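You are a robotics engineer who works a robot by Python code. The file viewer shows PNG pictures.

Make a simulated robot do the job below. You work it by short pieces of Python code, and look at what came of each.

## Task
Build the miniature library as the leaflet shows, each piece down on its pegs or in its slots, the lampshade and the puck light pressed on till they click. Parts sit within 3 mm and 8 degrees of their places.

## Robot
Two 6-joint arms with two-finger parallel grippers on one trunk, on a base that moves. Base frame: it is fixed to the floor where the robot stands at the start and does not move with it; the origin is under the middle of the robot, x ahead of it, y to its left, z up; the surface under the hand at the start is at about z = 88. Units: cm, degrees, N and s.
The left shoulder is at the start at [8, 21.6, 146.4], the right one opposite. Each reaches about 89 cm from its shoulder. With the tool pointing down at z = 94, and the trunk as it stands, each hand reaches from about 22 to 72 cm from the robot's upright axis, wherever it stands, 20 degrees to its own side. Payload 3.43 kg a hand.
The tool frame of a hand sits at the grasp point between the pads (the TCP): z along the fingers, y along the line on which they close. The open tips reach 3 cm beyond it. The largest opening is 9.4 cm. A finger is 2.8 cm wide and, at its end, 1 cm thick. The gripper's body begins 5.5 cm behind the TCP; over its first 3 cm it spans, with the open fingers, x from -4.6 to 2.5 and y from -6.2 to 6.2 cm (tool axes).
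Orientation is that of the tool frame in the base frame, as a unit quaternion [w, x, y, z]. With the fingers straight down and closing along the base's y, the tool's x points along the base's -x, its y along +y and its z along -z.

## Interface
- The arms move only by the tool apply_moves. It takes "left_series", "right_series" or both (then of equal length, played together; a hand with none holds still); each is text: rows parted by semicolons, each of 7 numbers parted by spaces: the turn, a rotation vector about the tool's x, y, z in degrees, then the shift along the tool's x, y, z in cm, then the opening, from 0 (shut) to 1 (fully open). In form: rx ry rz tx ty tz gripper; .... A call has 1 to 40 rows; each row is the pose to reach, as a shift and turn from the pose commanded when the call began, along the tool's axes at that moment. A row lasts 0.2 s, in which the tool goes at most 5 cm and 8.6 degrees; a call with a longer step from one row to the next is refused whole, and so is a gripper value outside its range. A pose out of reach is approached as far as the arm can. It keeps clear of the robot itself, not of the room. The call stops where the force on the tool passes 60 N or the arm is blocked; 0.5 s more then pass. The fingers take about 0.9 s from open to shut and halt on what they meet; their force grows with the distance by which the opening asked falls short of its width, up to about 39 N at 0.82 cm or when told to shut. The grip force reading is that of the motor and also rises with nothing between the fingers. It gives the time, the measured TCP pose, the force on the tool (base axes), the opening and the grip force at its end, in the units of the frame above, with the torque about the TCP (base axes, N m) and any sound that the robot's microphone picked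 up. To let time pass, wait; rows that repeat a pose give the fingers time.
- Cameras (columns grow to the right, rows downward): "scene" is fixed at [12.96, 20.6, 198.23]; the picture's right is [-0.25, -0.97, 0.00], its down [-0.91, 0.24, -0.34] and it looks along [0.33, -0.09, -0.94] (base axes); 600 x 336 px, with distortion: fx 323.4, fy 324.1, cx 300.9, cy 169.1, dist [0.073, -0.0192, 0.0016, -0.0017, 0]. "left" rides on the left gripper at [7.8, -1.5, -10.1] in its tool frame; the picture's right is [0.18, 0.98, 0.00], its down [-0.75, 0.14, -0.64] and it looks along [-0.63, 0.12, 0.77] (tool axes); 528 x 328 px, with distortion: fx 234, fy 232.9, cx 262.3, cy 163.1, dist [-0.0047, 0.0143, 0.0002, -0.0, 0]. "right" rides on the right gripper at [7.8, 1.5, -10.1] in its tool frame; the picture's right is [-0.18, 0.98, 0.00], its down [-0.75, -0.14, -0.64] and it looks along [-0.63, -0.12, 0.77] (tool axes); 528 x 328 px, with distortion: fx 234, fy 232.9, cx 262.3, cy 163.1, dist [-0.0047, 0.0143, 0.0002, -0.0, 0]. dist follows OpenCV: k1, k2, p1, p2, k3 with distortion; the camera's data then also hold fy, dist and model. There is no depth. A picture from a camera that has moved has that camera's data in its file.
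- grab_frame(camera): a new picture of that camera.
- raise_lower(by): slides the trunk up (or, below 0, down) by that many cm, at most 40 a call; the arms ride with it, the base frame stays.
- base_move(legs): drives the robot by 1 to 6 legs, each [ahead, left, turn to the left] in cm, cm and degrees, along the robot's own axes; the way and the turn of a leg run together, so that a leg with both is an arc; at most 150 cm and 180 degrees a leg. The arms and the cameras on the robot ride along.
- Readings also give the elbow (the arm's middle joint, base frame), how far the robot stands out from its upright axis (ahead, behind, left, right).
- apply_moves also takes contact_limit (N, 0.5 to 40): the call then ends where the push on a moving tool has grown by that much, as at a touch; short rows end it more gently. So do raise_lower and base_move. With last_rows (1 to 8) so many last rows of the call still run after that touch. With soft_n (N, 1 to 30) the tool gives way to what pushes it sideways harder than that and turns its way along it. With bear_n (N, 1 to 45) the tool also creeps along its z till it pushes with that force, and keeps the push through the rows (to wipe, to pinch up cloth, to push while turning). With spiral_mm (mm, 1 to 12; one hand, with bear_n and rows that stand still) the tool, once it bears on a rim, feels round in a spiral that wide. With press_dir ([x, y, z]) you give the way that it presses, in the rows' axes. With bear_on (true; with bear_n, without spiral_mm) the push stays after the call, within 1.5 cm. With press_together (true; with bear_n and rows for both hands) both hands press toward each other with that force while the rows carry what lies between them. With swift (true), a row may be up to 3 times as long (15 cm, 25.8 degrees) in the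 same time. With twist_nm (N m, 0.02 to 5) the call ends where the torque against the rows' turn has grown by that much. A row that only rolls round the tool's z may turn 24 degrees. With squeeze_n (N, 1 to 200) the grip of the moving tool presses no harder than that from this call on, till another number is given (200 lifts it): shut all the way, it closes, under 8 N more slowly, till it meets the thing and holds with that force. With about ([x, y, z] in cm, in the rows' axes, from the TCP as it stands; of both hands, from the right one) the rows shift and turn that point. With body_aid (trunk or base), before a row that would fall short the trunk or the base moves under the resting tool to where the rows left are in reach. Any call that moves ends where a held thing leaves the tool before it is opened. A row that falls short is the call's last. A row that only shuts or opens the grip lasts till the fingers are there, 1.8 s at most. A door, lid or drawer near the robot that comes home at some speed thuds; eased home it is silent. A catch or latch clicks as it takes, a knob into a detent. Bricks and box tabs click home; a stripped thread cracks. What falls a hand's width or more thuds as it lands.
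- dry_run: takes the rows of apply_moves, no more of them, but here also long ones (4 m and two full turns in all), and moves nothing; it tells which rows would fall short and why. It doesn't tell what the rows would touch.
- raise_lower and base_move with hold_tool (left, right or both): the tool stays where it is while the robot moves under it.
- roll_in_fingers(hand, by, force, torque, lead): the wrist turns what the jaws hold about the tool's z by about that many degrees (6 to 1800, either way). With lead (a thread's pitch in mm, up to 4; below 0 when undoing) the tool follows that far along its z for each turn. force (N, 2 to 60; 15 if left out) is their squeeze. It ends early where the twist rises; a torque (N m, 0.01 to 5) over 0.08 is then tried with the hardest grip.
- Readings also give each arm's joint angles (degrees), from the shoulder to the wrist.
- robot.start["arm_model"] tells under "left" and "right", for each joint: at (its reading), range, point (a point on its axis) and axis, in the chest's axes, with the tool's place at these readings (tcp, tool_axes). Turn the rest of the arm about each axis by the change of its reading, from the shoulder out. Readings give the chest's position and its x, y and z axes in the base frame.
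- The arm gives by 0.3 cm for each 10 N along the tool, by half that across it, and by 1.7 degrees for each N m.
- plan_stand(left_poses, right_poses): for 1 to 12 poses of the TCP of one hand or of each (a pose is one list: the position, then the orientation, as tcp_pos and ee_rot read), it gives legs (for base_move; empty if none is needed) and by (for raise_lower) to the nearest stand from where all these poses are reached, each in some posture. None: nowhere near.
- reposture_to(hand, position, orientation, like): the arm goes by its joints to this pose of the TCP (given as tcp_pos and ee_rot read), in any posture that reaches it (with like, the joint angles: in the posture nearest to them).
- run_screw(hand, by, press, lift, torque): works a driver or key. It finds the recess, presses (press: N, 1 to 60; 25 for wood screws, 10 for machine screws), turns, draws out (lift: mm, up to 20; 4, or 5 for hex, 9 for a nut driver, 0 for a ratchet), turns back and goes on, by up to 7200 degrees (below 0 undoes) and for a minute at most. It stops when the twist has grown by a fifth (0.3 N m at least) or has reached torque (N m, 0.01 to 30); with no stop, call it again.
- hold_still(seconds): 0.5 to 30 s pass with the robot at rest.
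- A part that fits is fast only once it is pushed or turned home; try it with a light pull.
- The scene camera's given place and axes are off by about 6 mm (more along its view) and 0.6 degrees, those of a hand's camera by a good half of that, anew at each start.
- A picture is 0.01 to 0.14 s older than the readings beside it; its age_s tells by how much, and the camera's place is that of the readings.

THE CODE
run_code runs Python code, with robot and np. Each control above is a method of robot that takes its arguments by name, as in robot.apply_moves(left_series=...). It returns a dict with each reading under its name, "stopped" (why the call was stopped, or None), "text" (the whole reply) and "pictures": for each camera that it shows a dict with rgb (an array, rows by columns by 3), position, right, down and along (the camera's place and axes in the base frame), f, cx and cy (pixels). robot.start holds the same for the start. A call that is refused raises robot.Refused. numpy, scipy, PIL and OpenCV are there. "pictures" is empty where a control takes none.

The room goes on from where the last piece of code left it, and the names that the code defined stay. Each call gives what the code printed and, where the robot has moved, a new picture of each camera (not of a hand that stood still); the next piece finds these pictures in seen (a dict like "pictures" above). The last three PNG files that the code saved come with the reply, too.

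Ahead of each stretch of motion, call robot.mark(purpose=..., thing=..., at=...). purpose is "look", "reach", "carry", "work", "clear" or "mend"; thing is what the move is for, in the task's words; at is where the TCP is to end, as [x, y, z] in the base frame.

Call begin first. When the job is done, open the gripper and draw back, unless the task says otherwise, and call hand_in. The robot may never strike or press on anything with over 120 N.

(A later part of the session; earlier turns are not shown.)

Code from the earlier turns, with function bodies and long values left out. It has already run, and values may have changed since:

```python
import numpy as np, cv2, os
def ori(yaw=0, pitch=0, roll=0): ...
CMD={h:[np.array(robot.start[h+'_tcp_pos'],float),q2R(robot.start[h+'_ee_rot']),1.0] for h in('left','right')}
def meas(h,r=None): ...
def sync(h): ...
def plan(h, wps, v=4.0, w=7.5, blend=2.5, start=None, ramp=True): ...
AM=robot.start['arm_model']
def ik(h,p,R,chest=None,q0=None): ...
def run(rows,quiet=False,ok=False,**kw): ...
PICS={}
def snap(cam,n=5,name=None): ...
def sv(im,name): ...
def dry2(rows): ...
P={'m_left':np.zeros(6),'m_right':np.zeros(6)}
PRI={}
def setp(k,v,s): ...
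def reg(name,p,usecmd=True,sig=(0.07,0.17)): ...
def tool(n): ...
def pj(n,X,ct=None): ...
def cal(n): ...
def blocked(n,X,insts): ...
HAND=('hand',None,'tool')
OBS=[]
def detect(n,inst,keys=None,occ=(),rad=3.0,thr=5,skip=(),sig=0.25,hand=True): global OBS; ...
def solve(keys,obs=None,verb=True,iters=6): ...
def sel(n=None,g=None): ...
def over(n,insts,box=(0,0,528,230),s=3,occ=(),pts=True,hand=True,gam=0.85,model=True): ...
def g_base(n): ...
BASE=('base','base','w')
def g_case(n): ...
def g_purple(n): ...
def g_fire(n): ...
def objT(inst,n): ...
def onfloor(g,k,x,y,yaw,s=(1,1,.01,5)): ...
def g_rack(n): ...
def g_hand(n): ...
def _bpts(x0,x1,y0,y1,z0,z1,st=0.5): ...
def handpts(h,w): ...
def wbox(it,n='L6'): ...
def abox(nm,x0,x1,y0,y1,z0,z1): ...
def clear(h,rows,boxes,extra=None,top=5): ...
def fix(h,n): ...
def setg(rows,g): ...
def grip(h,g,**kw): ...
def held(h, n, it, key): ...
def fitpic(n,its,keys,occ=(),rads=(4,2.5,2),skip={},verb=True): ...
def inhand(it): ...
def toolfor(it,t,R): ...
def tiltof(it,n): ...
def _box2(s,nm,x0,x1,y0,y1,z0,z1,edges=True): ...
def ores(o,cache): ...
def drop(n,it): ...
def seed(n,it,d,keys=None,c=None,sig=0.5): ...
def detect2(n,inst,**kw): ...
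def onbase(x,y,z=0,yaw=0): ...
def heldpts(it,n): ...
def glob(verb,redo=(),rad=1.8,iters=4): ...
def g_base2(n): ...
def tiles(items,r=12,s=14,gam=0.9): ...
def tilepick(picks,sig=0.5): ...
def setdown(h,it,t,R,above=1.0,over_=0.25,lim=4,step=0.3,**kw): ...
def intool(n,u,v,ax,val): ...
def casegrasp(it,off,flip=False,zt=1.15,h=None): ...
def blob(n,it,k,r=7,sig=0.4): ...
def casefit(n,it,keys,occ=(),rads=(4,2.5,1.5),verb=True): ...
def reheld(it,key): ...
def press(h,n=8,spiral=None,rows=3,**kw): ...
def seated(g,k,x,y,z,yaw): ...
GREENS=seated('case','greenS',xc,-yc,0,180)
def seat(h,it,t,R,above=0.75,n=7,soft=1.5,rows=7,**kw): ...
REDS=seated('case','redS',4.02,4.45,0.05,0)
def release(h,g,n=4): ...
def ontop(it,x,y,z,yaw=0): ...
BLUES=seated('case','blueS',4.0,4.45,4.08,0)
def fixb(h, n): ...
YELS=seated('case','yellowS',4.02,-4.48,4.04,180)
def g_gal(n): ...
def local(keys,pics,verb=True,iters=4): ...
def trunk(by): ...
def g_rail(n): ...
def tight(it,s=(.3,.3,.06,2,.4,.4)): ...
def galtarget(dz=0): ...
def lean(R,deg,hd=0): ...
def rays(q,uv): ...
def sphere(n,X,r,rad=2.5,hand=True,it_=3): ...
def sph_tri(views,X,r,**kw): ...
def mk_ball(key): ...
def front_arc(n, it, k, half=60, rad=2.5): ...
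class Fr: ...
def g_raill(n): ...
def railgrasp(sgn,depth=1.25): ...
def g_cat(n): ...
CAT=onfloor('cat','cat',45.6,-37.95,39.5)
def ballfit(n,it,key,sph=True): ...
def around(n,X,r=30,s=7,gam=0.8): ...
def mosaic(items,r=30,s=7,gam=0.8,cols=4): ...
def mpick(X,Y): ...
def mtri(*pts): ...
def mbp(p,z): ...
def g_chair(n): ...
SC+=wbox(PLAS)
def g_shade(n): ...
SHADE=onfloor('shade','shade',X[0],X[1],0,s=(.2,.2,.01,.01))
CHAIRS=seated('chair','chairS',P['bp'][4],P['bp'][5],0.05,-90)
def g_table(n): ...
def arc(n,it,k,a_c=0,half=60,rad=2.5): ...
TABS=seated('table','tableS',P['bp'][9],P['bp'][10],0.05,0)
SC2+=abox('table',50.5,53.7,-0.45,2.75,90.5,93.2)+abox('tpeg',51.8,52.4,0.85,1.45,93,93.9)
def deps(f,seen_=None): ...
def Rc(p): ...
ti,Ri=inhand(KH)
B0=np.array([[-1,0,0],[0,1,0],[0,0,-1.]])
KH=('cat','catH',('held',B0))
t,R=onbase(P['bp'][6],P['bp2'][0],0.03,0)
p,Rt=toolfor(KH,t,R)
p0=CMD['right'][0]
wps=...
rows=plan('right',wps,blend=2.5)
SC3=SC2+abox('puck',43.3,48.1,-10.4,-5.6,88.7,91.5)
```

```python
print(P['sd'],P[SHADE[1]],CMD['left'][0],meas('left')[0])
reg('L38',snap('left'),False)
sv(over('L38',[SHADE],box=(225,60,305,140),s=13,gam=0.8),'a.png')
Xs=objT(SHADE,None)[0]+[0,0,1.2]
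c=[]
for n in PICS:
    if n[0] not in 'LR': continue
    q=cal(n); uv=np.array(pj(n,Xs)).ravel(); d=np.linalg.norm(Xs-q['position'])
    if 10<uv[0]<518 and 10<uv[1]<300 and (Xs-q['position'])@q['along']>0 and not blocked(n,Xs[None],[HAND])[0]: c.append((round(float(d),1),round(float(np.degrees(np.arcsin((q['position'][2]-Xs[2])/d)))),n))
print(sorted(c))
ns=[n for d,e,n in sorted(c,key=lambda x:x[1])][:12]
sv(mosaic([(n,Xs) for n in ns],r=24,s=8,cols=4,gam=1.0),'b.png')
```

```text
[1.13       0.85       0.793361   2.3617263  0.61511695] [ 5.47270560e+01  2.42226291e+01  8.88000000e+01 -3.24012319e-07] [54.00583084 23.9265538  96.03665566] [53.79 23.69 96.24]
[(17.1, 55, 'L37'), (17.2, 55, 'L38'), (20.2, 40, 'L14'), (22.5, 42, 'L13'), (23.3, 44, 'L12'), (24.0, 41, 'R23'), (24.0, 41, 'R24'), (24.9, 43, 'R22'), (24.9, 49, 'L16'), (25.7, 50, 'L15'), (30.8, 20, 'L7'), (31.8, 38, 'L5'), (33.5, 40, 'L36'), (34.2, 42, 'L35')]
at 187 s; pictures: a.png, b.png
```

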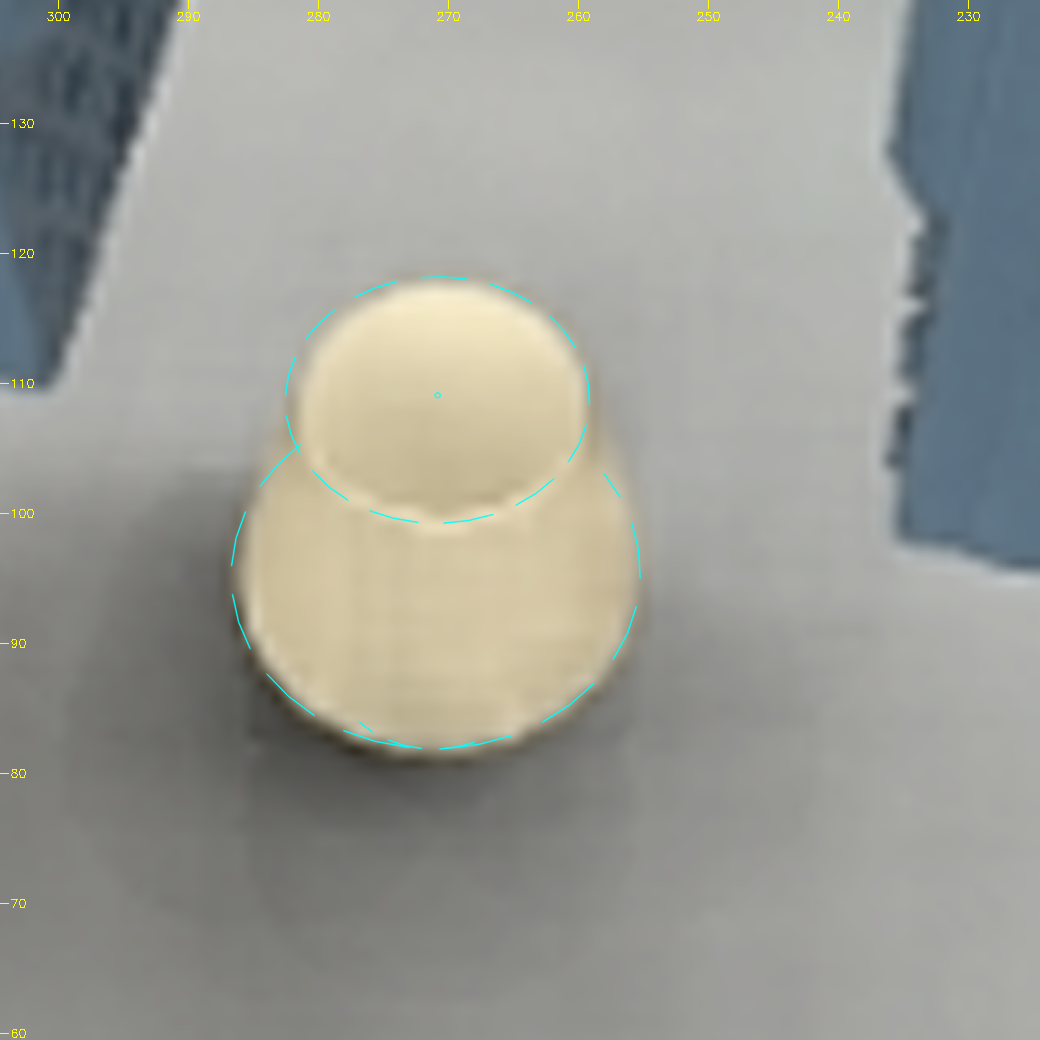

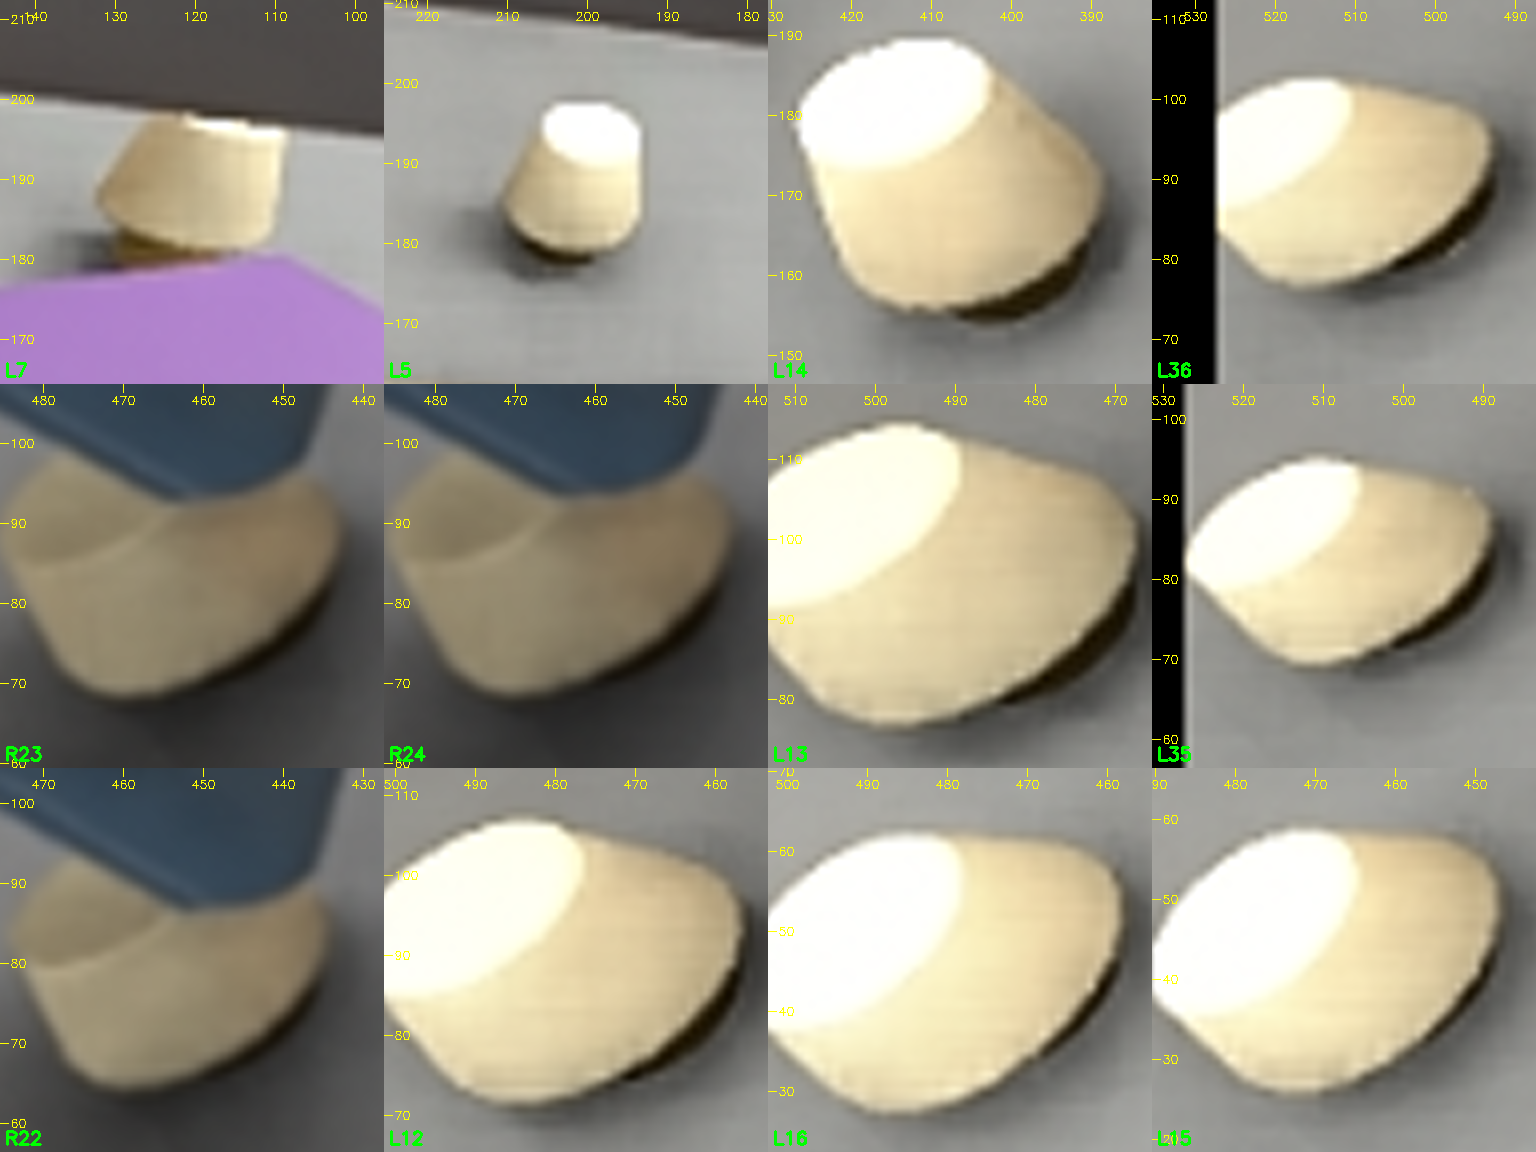

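```python
print([ (b[0],b[3],b[4]) for b in SC if b[0] in('shelf','wallL','wallR','rim')])
import json; print(json.dumps(AM['left'],default=str)[:2500])
```

```text
[('wallL', array([ 0. , 59.5,  0. ]), array([100,  70, 200])), ('wallR', array([  0, -60,   0]), array([100. , -49.5, 200. ])), ('shelf', array([ 55, -60, 137]), array([100,  60, 200])), ('rim', array([ 76.55, -47.  ,  88.  ]), array([77.5, 57. , 90.5]))]
{"at": [16.99, -22.09, 0.0, 135.3, 0.02, -113.16, -16.94], "range": [[-107.0, 107.0], [-66.0, 124.0], [0.0, 0.0], [2.0, 147.0], [-164.0, 164.0], [-115.0, 115.0], [-172.0, 172.0]], "point": [[7.98, 21.56, 10.21], [7.98, 21.56, 0.02], [4.07, 20.36, -10.05], [-1.77, 18.58, -34.95], [8.56, 21.73, -34.35], [27.53, 27.53, -25.83], [27.54, 27.53, -32.83]], "axis": [[-0.0002, 0.0, 1.0], [0.2922, -0.9564, 0.0], [0.0, 0.0, 0.0], [0.2922, -0.9564, 0.0], [-0.8789, -0.2685, -0.3943], [0.2921, -0.9564, 0.0004], [-0.0011, 0.0, 1.0]], "slides": [false, false, false, false, false, false, false], "tcp": [27.56, 27.53, -46.33], "tool_axes": [[-1.0, -0.0007, -0.0011], [-0.0007, 1.0, 0.0], [0.0011, 0.0, -1.0]]}
at 187 s; pictures: none, as the robot has not moved
```

```python
def ok(h,p,R,chest):
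    q,e,el=ik(h,np.array(p,float),R,chest=chest,q0=[0,30,0,70,0,-100,0]); return q,e
poses={'r50':(59,50,110),'r50lo':(59,50,107),'r35':(59,35,108.5),'front45':(42,45,110),'front25':(42,25,110),'back50':(76,50,110),'Lw':(55.5,11.3,110),'Rw':(55.5,-1.4,110),'Bw':(65,4.8,109),'Bwlo':(65,4.8,106.5),'arch':(46.4,5,109)}
for ch in [(10,0),(0,0),(-3,0),(-6,0),(-8,0),(-10,0),(-6,5),(-6,10)]:
    print(ch,' '.join('%s:%d/%d%s'%(k,q[3],q[5],'' if e<0.1 else '(%.1f)'%e) for k,v in poses.items() for q,e in [ok('left',v,ori(0,0),(ch[0],ch[1],150.5))]))
```

```text
(10, 0) r50:89/-115(0.3) r50lo:86/-111 r35:104/-115(1.3) front45:126/-115(3.0) front25:141/-115(2.7) back50:30/-89 Lw:116/-115(2.7) Rw:105/-115(1.9) Bw:88/-114 Bwlo:85/-110 arch:126/-115(2.6)
(0, 0) r50:64/-105 r50lo:59/-100 r35:80/-111 front45:111/-115(2.4) front25:125/-115(3.0) back50:12/-67(5.4) Lw:93/-115(0.8) Rw:81/-113 Bw:58/-102 Bwlo:54/-97 arch:108/-115(1.8)
(-3, 0) r50:53/-100 r50lo:47/-95 r35:71/-107 front45:105/-115(2.0) front25:120/-115(2.9) back50:12/-63(7.2) Lw:85/-114 Rw:73/-109 Bw:44/-95 Bwlo:39/-90 arch:102/-115(1.3)
(-6, 0) r50:37/-92 r50lo:28/-85 r35:61/-102 front45:99/-115(1.4) front25:114/-115(2.5) back50:12/-59(9.2) Lw:76/-111 Rw:64/-105 Bw:12/-79 Bwlo:12/-75(0.6) arch:95/-115(0.6)
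(-8, 0) r50:12/-79 r50lo:12/-75(0.7) r35:53/-99 front45:94/-115(0.9) front25:109/-115(2.2) back50:12/-57(10.5) Lw:70/-108 Rw:57/-102 Bw:12/-76(1.3) Bwlo:12/-72(1.8) arch:90/-115
(-10, 0) r50:12/-77(1.2) r50lo:12/-73(1.8) r35:42/-94 front45:89/-115(0.4) front25:105/-115(1.9) back50:12/-54(11.8) Lw:63/-105 Rw:48/-98 Bw:12/-73(2.5) Bwlo:12/-70(3.1) arch:85/-113
(-6, 5) r50:50/-99 r50lo:44/-93 r35:64/-104 front45:105/-115(1.9) front25:114/-115(2.6) back50:12/-61(8.0) Lw:73/-109 Rw:56/-101 Bw:12/-76(1.0) Bwlo:12/-73(1.5) arch:89/-115
(-6, 10) r50:58/-102 r50lo:53/-97 r35:66/-105 front45:109/-115(2.2) front25:113/-115(2.5) back50:12/-63(7.1) Lw:68/-107 Rw:43/-95 Bw:12/-74(2.1) Bwlo:12/-70(2.7) arch:83/-113
at 187 s; pictures: none, as the robot has not moved
```

```python
SC2+=abox('cat',47.95,50.0,3.9,5.7,90.5,94.2)
tt=onbase(P['bp'][9],P['bp'][10],0.05+2.6)[0]
for pitch in (4,6,8,10):
    Rs=ori(-0.7,pitch); zd=Rs.apply([0,0,1.]); off=np.array([0.3,0,0.2+1.4*np.sin(np.radians(pitch))])-3*zd
    print(pitch,off.round(2),ik('left',tt+off,Rs)[:2],ik('left',tt+off+[0,0,4],Rs)[:2]); clear('left',[(tt+off,Rs,0.24),(tt+off,Rs,0.36)],SC2,top=6)
```

```text
4 [0.09 0.   3.29] (array([-32.,   5.,   0.,  96.,  -2., -97.,  31.]), 0.0) (array([ -32.,    5.,    0.,  102.,   -2., -104.,   31.]), 0.0)
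[('tip+', 'table', 0.17), ('tip-', 'table', 0.17), ('box', 'plantS', 0.72), ('tip-', 'tpeg', 0.81), ('tip+', 'tpeg', 0.84), ('tip+', 'cat', 1.0)]
6 [-0.01  0.    3.33] (array([-32.,   4.,   0.,  97.,  -3., -96.,  31.]), 0.0) (array([ -32.,    4.,    0.,  104.,   -3., -103.,   31.]), 0.0)
[('tip+', 'table', 0.17), ('tip-', 'table', 0.17), ('tip-', 'tpeg', 0.81), ('tip+', 'tpeg', 0.84), ('box', 'plantS', 0.94), ('tip+', 'cat', 0.97)]
8 [-0.12  0.01  3.37] (array([-33.,   2.,   0.,  99.,  -4., -94.,  32.]), 0.0) (array([ -33.,    3.,    0.,  105.,   -4., -101.,   31.]), 0.0)
[('tip+', 'table', 0.17), ('tip-', 'table', 0.17), ('tip-', 'tpeg', 0.81), ('tip+', 'tpeg', 0.84), ('tip+', 'cat', 0.94), ('fing+', 'cat', 1.21)]
10 [-0.22  0.01  3.4 ] (array([-34.,   1.,   0., 100.,  -5., -93.,  32.]), 0.0) (array([ -34.,    2.,    0.,  106.,   -6., -100.,   32.]), 0.0)
[('tip+', 'table', 0.17), ('tip-', 'table', 0.17), ('tip-', 'tpeg', 0.81), ('tip+', 'tpeg', 0.84), ('tip+', 'cat', 0.91), ('fing+', 'cat', 1.17)]
at 187 s; pictures: none, as the robot has not moved
```

```python
fixb('right','R34')
robot.mark(purpose='clear',thing='cat',at=[48.3,4.8,98.5])
r=grip('right',0.28)
assert r['right_gripper_width']>2.4
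reg('R35',snap('right'),False)
fitpic('R35',[BASE],['p_R35'],occ=[KH,TABS,CHAIRS,GREENS,YELS,REDS,BLUES]); fix('right','R35')
fitpic('L38',[SHADE],['p_L38'],rads=(2,1.5),skip={'shade':('bot',)}); fix('left','L38')
Rs=ori(-0.7,7); zd=Rs.apply([0,0,1.]); ps=objT(SHADE,None)[0]+np.array([0.3,0,0.22+1.4*np.sin(np.radians(7))])-3*zd
p0,R0_,_=CMD['right']
rr=plan('right',[(p0+[-0.1,0,5.0],None,None),(np.array([49.5,-12,101.5]),ori(0,4),0.5),(np.array([62,-32,102]),ori(0,5),0.8)],blend=2.0)
rl=plan('left',[(ps+[0,0,2.2],Rs,0.36),(ps,Rs,0.36)],v=1.2,w=3,blend=1.0)
print(len(rr),len(rl),ps,dry2({'right':rr,'left':rl})); clear('right',rr,SC2)
sv(over('R35',[BASE],box=(200,60,340,180),s=8,gam=0.6),'a.png')
```

```text
fix [-0.02 -0.05 -0.01] [-0.04  0.04  0.09]
right tcp [48.56  4.89 94.03] z [-0.    -0.004 -1.   ] yaw -0.7 F [-0.2, 1.1, -0.2] T [0.01, 0.01, -0.01] w 2.65 gf 0.0 J [-40.8, 7.6, 0.0, 88.2, -0.2, -96.0, 41.5]
t 188.1 chest [10.01, 0.04, 150.4] stopped: None ["right joints allow a turn about the tool's z of: [130.0, -210.0]"]
rms 0.60 med 0.48 n 539
  p_R35 [-0.01, 0.01, 0.01, 0.08, -0.04, 0.01] +- [0.01, 0.01, 0.01, 0.09, 0.1, 0.05]
fix [0.01 0.   0.14] [-0.06 -0.   -0.05]
rms 0.55 med 0.35 n 87
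  p_L38 [-0.03, 0.01, 0.08, 0.01, 0.02, 0.0] +- [0.04, 0.02, 0.05, 0.16, 0.16, 0.17]
fix [-0.28 -0.22  0.26] [ 0.62 -0.36  0.44]
14 6 [54.66147525 24.22709574 92.10818369] True
[('tip-', 'cat', 0.39), ('fing-', 'cat', 0.39), ('tip+', 'cat', 0.42), ('fing+', 'cat', 0.43), ('fing+', 'chair', 0.61)]
at 188 s; pictures: scene, right, a.png
```

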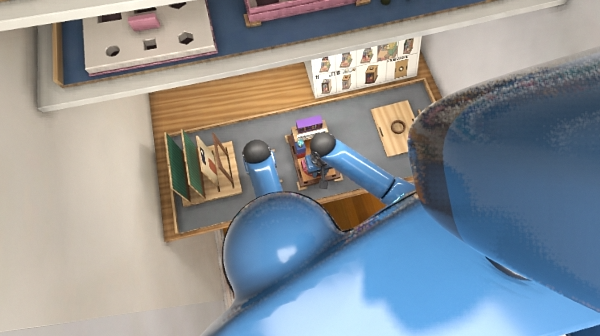

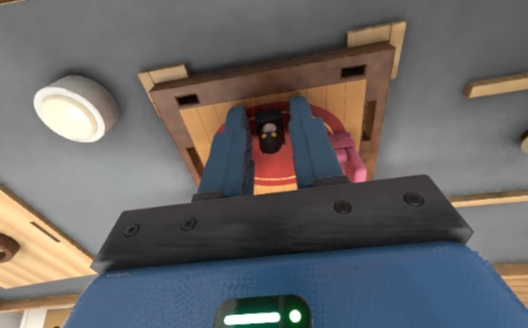

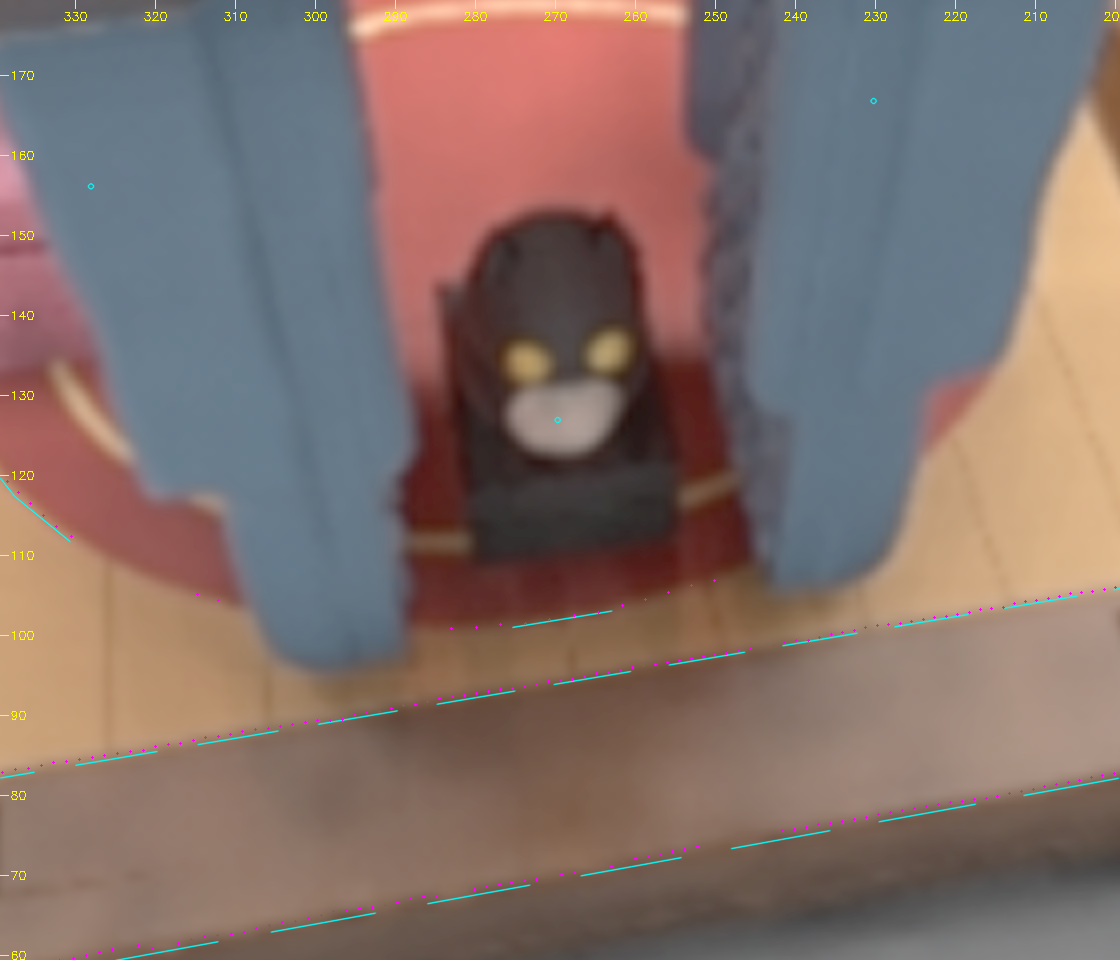

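```python
rr=plan('right',[(p0+[-0.1,0,5.6],None,None),(np.array([49.5,-12,101.5]),ori(0,4),0.5),(np.array([62,-32,102]),ori(0,5),0.8)],blend=2.0)
rl=plan('left',[(ps+[0,0,2.2],Rs,0.36),(ps,Rs,0.36)],v=0.8,w=2,blend=1.0)
assert dry2({'right':rr,'left':rl})
robot.mark(purpose='reach',thing='lampshade',at=[float(x) for x in ps])
r=run({'right':rr,'left':rl})
reg('R36',snap('right'),False); reg('L39',snap('left'))
sv(over('L39',[SHADE],box=(215,80,315,180),s=10,gam=0.8),'a.png')
```

```text
right tcp [ 62.25 -31.78 101.77] z [ 0.082  0.    -0.997] yaw 0.3 F [0.2, -0.4, -0.1] T [-0.02, -0.04, 0.02] w 7.82 gf 0.0 J [13.9, 13.7, 0.0, 93.8, 1.2, -102.9, -13.8]
left tcp [54.75 24.41 91.99] z [ 0.126 -0.001 -0.992] yaw -0.6 F [-0.2, -0.2, -0.1] T [0.02, -0.01, -0.01] w 3.46 gf 0.1 J [4.4, -2.0, 0.0, 95.6, 0.5, -86.3, -5.2]
t 191.7 chest [10.0, 0.03, 150.4] stopped: None ["left joints allow a turn about the tool's z of: [160.0, -170.0]", "right joints allow a turn about the tool's z of: [180.0, -150.0]"]
at 192 s; pictures: scene, right, left, a.png
```

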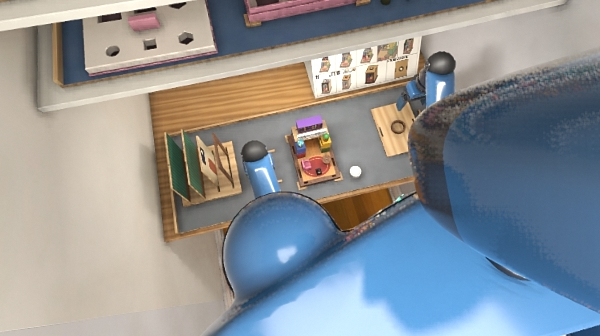

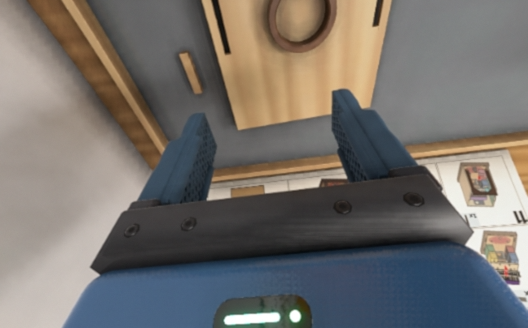

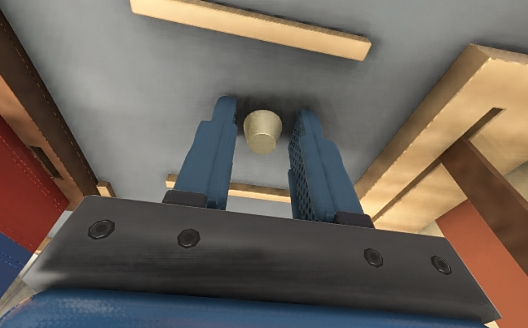

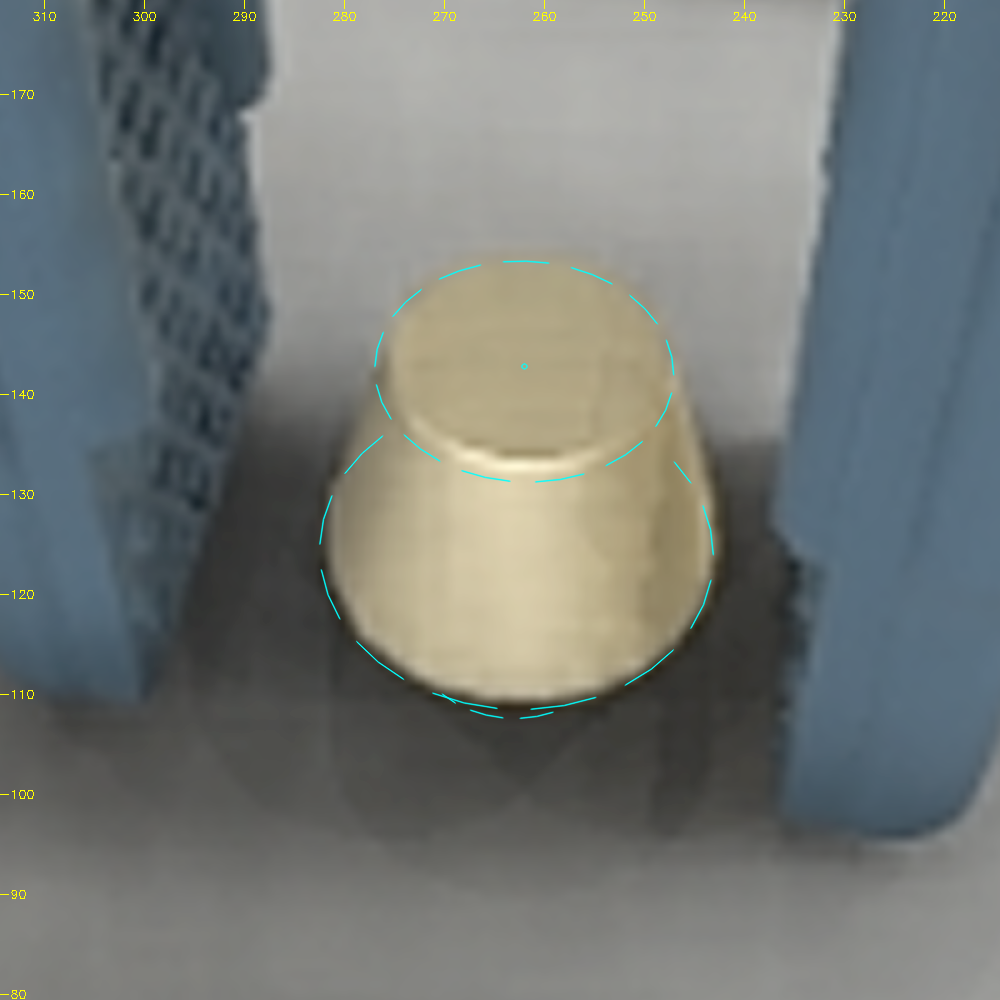

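```python
r=grip('left',0.0,squeeze_n=25)
reg('L40',snap('left'))
sv(over('L40',[SHADE],box=(215,80,315,180),s=10,gam=0.8),'a.png')
```

```text
left tcp [54.83 24.37 91.95] z [ 0.124 -0.001 -0.992] yaw -0.6 F [0.3, -0.4, 0.5] T [0.0, 0.01, -0.01] w 2.03 gf 22.1 J [4.4, -1.9, 0.0, 95.4, 0.5, -86.3, -5.1]
t 193.1 chest [9.98, 0.01, 150.4] stopped: None ["left joints allow a turn about the tool's z of: [160.0, -170.0]"]
at 193 s; pictures: scene, left, a.png
```

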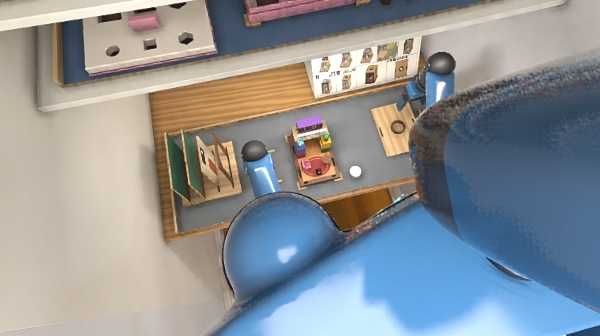

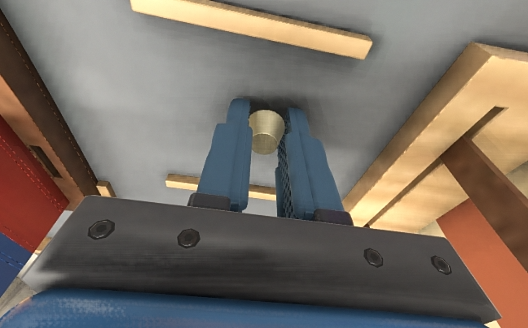

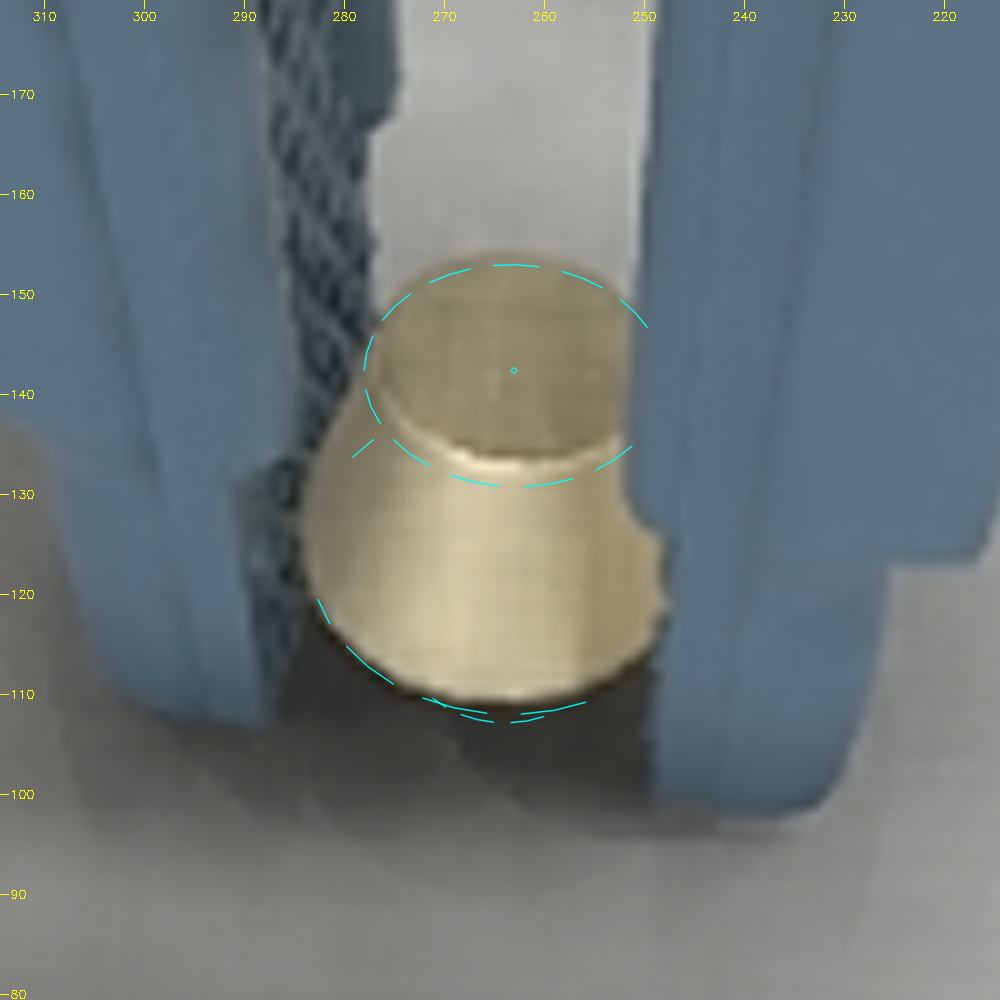

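```python
print(PRI['sd'],[(o['n'],o['k']) for o in OBS if o['i'][0]=='shade'])
reg('L39',PICS['L39'],False); reg('L40',PICS['L40'],False)
print(tool('L39')[0],tool('L40')[0],PICS['L39']['cmd'][0])
setp('sd',P['sd'].copy(),[.05,.08,.05,.1,.01])
ns=['L38','L39','L14','L13','L12','L16','L15','L5']
for n in ns: drop(n,SHADE)
for rad in (2,1.5,1.5):
    for n in ns:
        arc(n,SHADE,'rim',0,95,rad); arc(n,SHADE,'top',180,100,rad)
    solve([SHADE[1],'sd','p_L38','p_L39'],sel(ns,['shade']),verb=rad==1.5)
sv(np.hstack([over('L39',[SHADE],box=(235,100,290,165),s=12,gam=0.8),over('L14',[SHADE],box=(380,140,435,205),s=12,gam=0.8)]),'a.png')
```

```text
(array([1.15, 0.7 , 0.8 , 2.2 , 0.8 ]), array([0.15, 0.3 , 0.15, 0.3 , 0.15])) [('L5', 'top'), ('L5', 'rim'), ('L12', 'top'), ('L12', 'rim'), ('L13', 'top'), ('L13', 'rim'), ('L14', 'top'), ('L14', 'rim'), ('L15', 'top'), ('L15', 'rim'), ('L35', 'top'), ('L35', 'rim'), ('L5', 'bot'), ('L12', 'bot'), ('L13', 'bot'), ('L38', 'rim'), ('L38', 'top')]
[54.74996662 24.41019622 91.95032395] [54.81795308 24.33734296 91.94343919] [54.66147525 24.22709574 92.10818369]
rms 0.45 med 0.24 n 451
  shade [54.7, 24.26, 88.8, -0.0] +- [0.0, 0.01, 0.01, 0.01]
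  sd [1.1, 0.81, 0.76, 2.37, 0.62] +- [0.01, 0.01, 0.01, 0.01, 0.01]
  p_L38 [-0.03, 0.06, 0.04, 0.02, 0.02, 0.01] +- [0.04, 0.02, 0.05, 0.16, 0.16, 0.17]
  p_L39 [-0.06, 0.01, -0.02, -0.03, 0.01, -0.0] +- [0.03, 0.01, 0.04, 0.17, 0.17, 0.17]
rms 0.44 med 0.24 n 447
  shade [54.7, 24.26, 88.8, -0.0] +- [0.0, 0.01, 0.01, 0.01]
  sd [1.1, 0.81, 0.76, 2.37, 0.62] +- [0.01, 0.01, 0.01, 0.01, 0.01]
  p_L38 [-0.03, 0.06, 0.04, 0.02, 0.02, 0.01] +- [0.04, 0.02, 0.05, 0.16, 0.16, 0.17]
  p_L39 [-0.07, 0.01, -0.02, -0.03, 0.01, -0.0] +- [0.03, 0.01, 0.04, 0.17, 0.17, 0.17]
at 193 s; pictures: a.png
```

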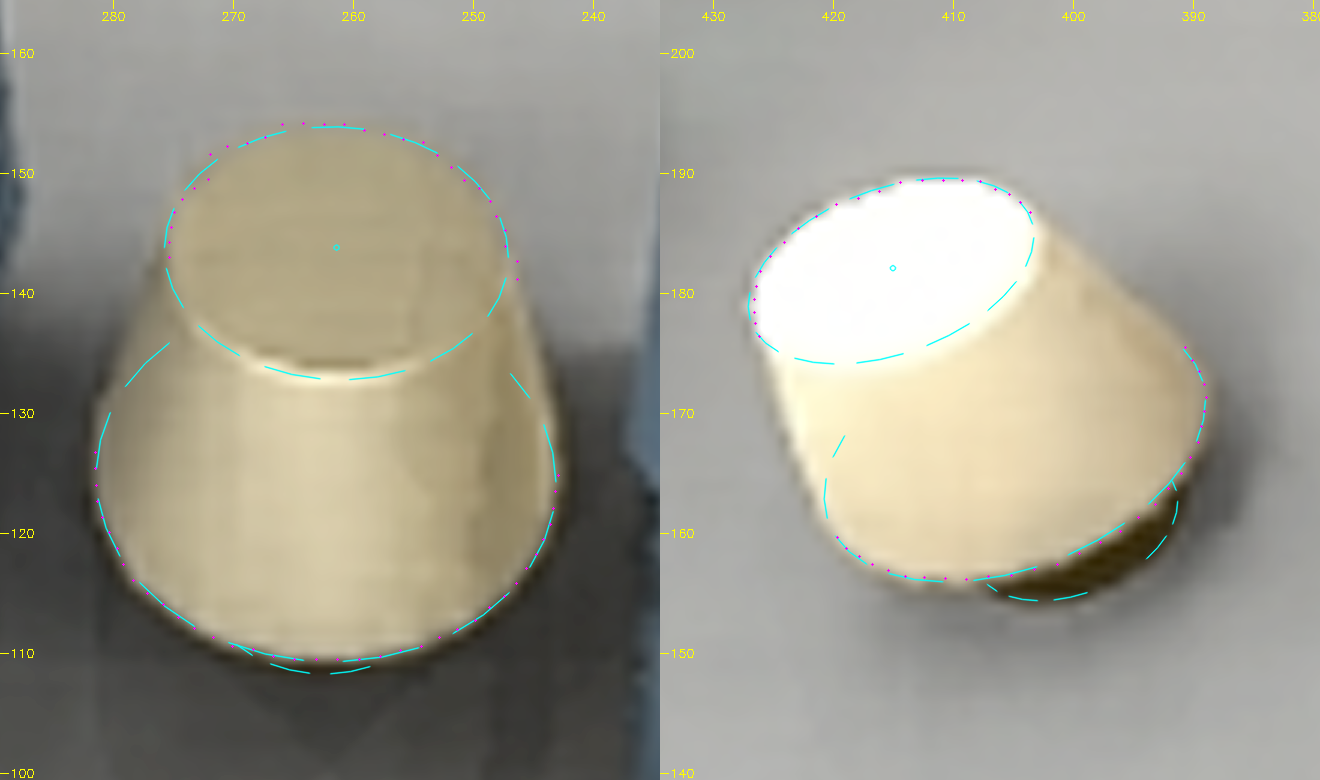

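```python
SH=held('left','L39',SHADE,'shadeH'); tight(SH,(.1,.2,.05,.01,3,3)); print(P['shadeH'],inhand(SH)[0])
for rad in (3,2,1.5):
    arc('L40',SH,'rim',0,70,rad); arc('L40',SH,'top',180,60,rad)
    solve(['shadeH'],sel(['L40'],['shade']),verb=rad==1.5)
print(inhand(SH)[0],tiltof(SH,'L40'))
sv(over('L40',[SH],box=(230,95,295,165),s=14,gam=0.8),'a.png')
```

```text
[ 0.01483543 -0.1556102  -3.19286591  0.          0.          0.        ] [ 0.38590152 -0.15619386  3.16946539]
rms 0.25 med 0.09 n 38
  shadeH [-0.04, -0.01, -3.15, -0.0, 0.98, 0.58] +- [0.05, 0.05, 0.04, 0.01, 1.96, 2.12]
[ 0.44112347 -0.01001139  3.12205492] (array([54.77, 24.33, 88.79]), 'yaw -0.0', 'lean(x,y)', array([ 0.6, -1. ]))
at 193 s; pictures: a.png
```

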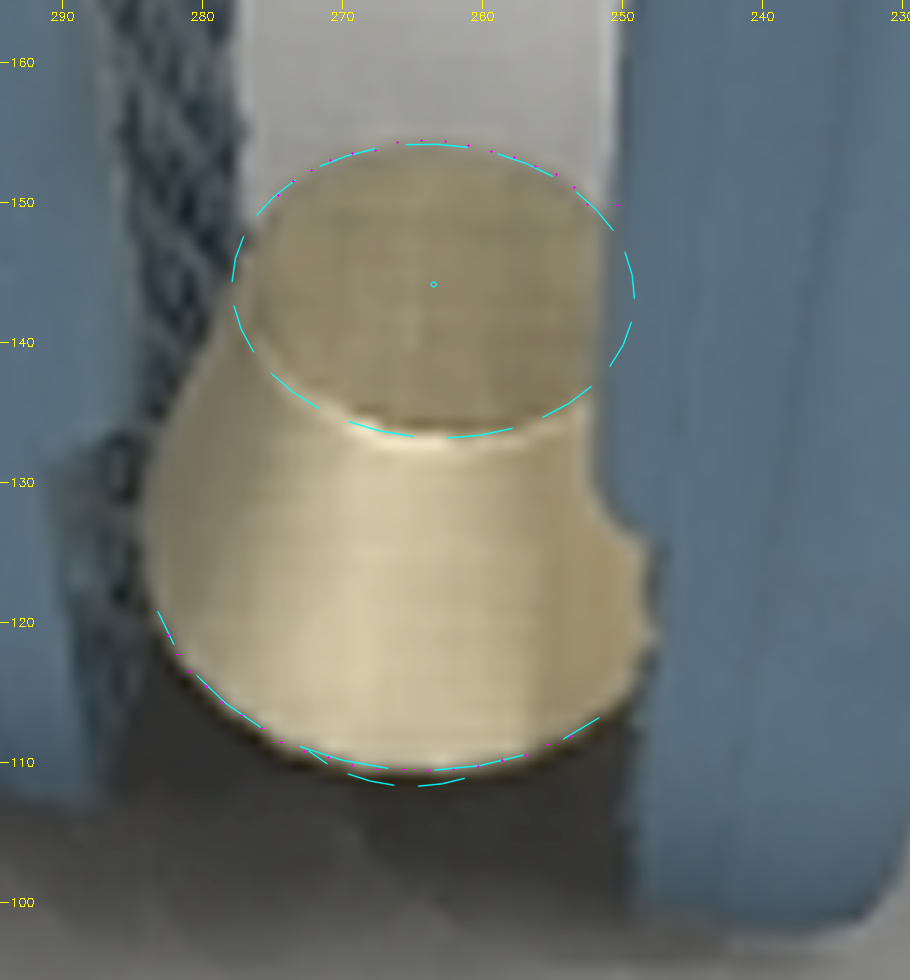

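```python
tight(SH,(.1,.2,.05,.01,.7,.7)); solve(['shadeH'],sel(['L40'],['shade']))
sync('left')
t,R=ontop(TABS,0,0,P['td'][3],0)
p,Rt=toolfor(SH,t,R); print(p,Rt.apply([0,0,1.]))
p0=CMD['left'][0]
wps=[(p0+[-0.8,0,6.5],None,None),(np.array([51.3,12,100.3]),Rt,None),(p+[-0.2,1.0,3.9],Rt,None),(p+[0,0,1.9],Rt,None)]
rows=plan('left',wps,blend=2.2)
clear('left',rows,SC2+abox('arch',52.5,66,34.5,35.6,88,106),heldpts(SH,'L40'),top=7); print(len(rows)); assert dry2({'left':rows})
```

```text
rms 0.27 med 0.09 n 38
  shadeH [-0.04, -0.03, -3.15, -0.0, 0.13, 0.09] +- [0.03, 0.02, 0.03, 0.01, 0.67, 0.68]
[52.13983556  1.19891175 96.31945927] [ 0.12738994 -0.00479197 -0.99184114]
[('tip-', 'floor', 1.09), ('tip+', 'floor', 1.09), ('held', 'floor', 1.14), ('tip+', 'tpeg', 1.25), ('tip-', 'tpeg', 1.25), ('held', 'tpeg', 1.25), ('tip+', 'yellowS', 1.84)]
10
at 193 s; pictures: scene
```

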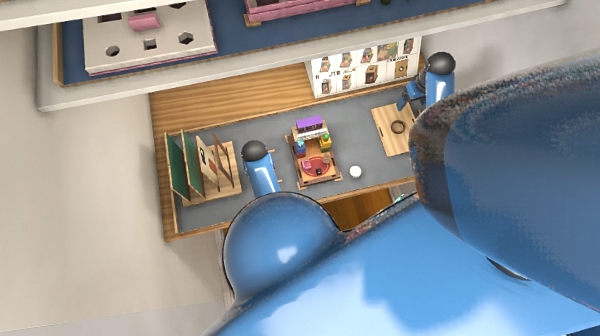

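```python
rows=plan('left',wps,v=3.0,blend=2.2)
robot.mark(purpose='carry',thing='lampshade',at=[float(x) for x in p])
r=run({'left':rows})
reg('L41',snap('left'))
CATS=seated('cat','catS',P['bp'][6],P['bp2'][0],0.05,0)
fitpic('L41',[BASE],['p_L41'],occ=[SH,CATS,TABS,CHAIRS,GREENS,YELS,REDS,BLUES])
sv(over('L41',[SH,BASE,TABS,CATS],box=(170,20,350,170),s=7,gam=0.8),'a.png')
```

```text
left tcp [52.14  1.11 98.16] z [ 0.126 -0.008 -0.992] yaw -1.7 F [-0.1, 0.3, 0.3] T [-0.01, -0.01, 0.01] w 2.03 gf 22.3 J [-32.9, 3.4, 0.0, 100.5, -3.6, -97.7, 30.5]
t 196.1 chest [10.0, 0.05, 150.4] stopped: None ["left joints allow a turn about the tool's z of: [200.0, -140.0]"]
rms 0.53 med 0.39 n 452
  p_L41 [-0.03, -0.03, -0.05, -0.31, 0.02, -0.28] +- [0.02, 0.02, 0.02, 0.11, 0.13, 0.06]
at 196 s; pictures: scene, left, a.png
```

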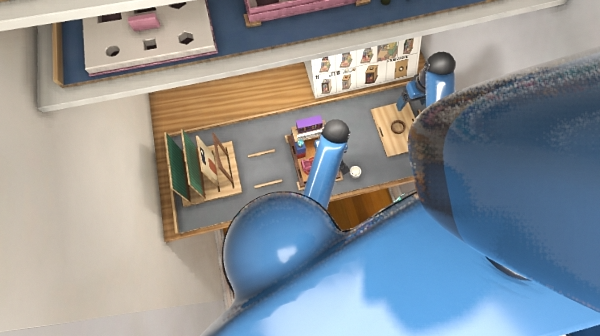

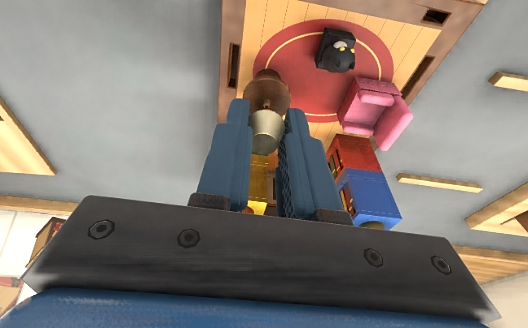

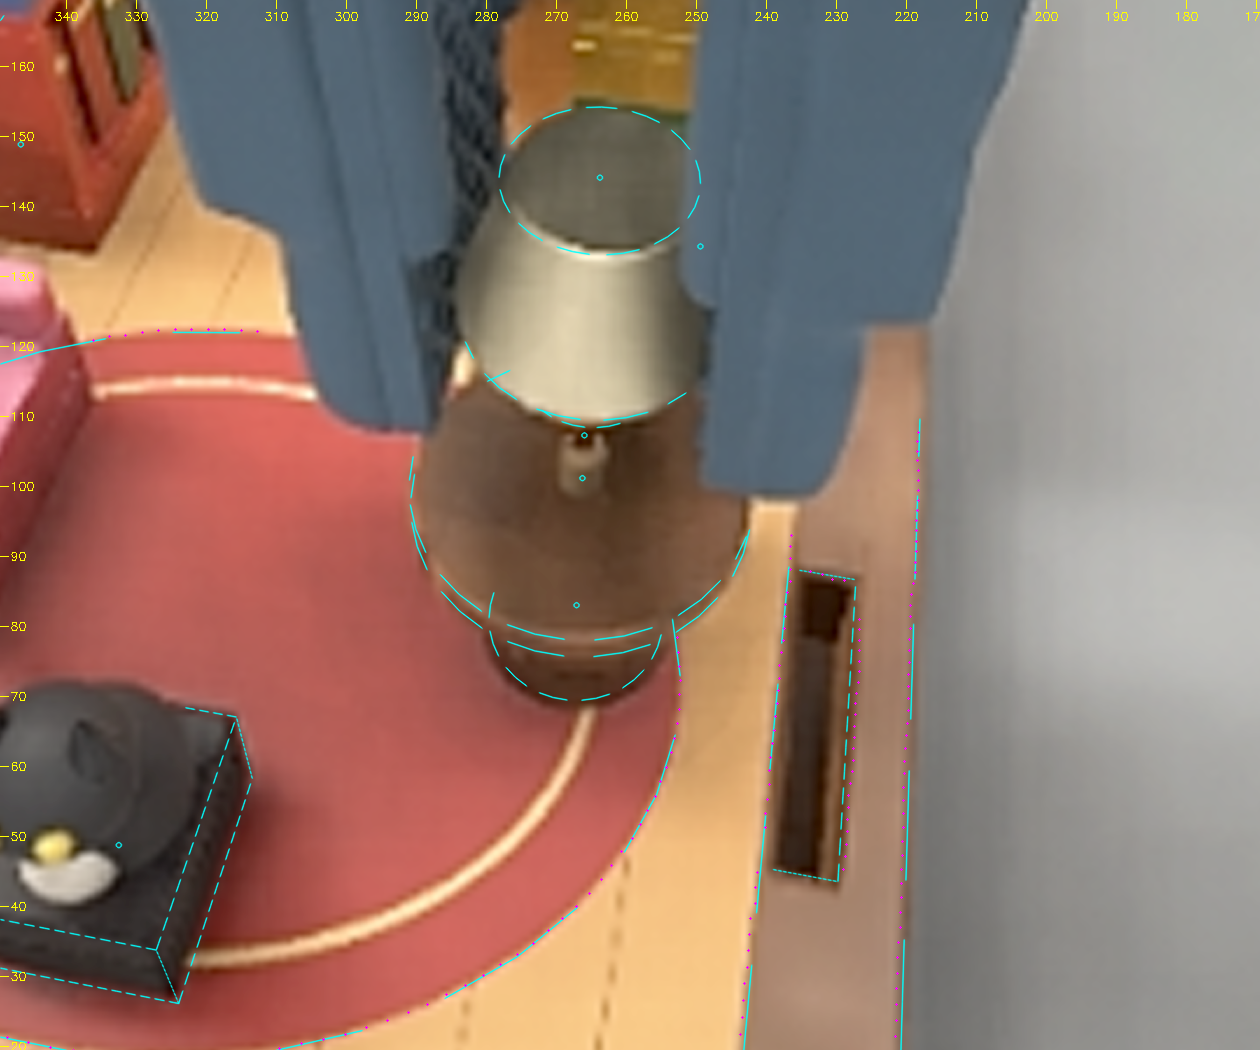

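```python
for rad in (1.5,1.5):
    arc('L41',TABS,'foot',0,45,rad); arc('L41',TABS,'und',0,85,rad)
    PRI['tableS']=(PRI['tableS'][0],np.array([.1,.1,.03,.01])); solve(['tableS'],sel(['L41'],['table']))
sv(over('L41',[SH,TABS],box=(235,60,300,125),s=15,gam=0.7),'a.png')
t,R=ontop(TABS,0,0,P['td'][3],0); print(t,tiltof(SH,'L41'))
```

```text
rms 0.89 med 0.52 n 46
  tableS [-3.88, -3.78, 0.04, -0.0] +- [0.02, 0.01, 0.03, 0.01]
rms 0.63 med 0.51 n 53
  tableS [-3.89, -3.79, 0.04, 0.0] +- [0.02, 0.01, 0.03, 0.01]
[52.02527332  1.1722454  93.16532612] (array([52.04,  1.11, 95.01]), 'yaw -1.2', 'lean(x,y)', array([0.1, 0.4]))
at 196 s; pictures: a.png
```

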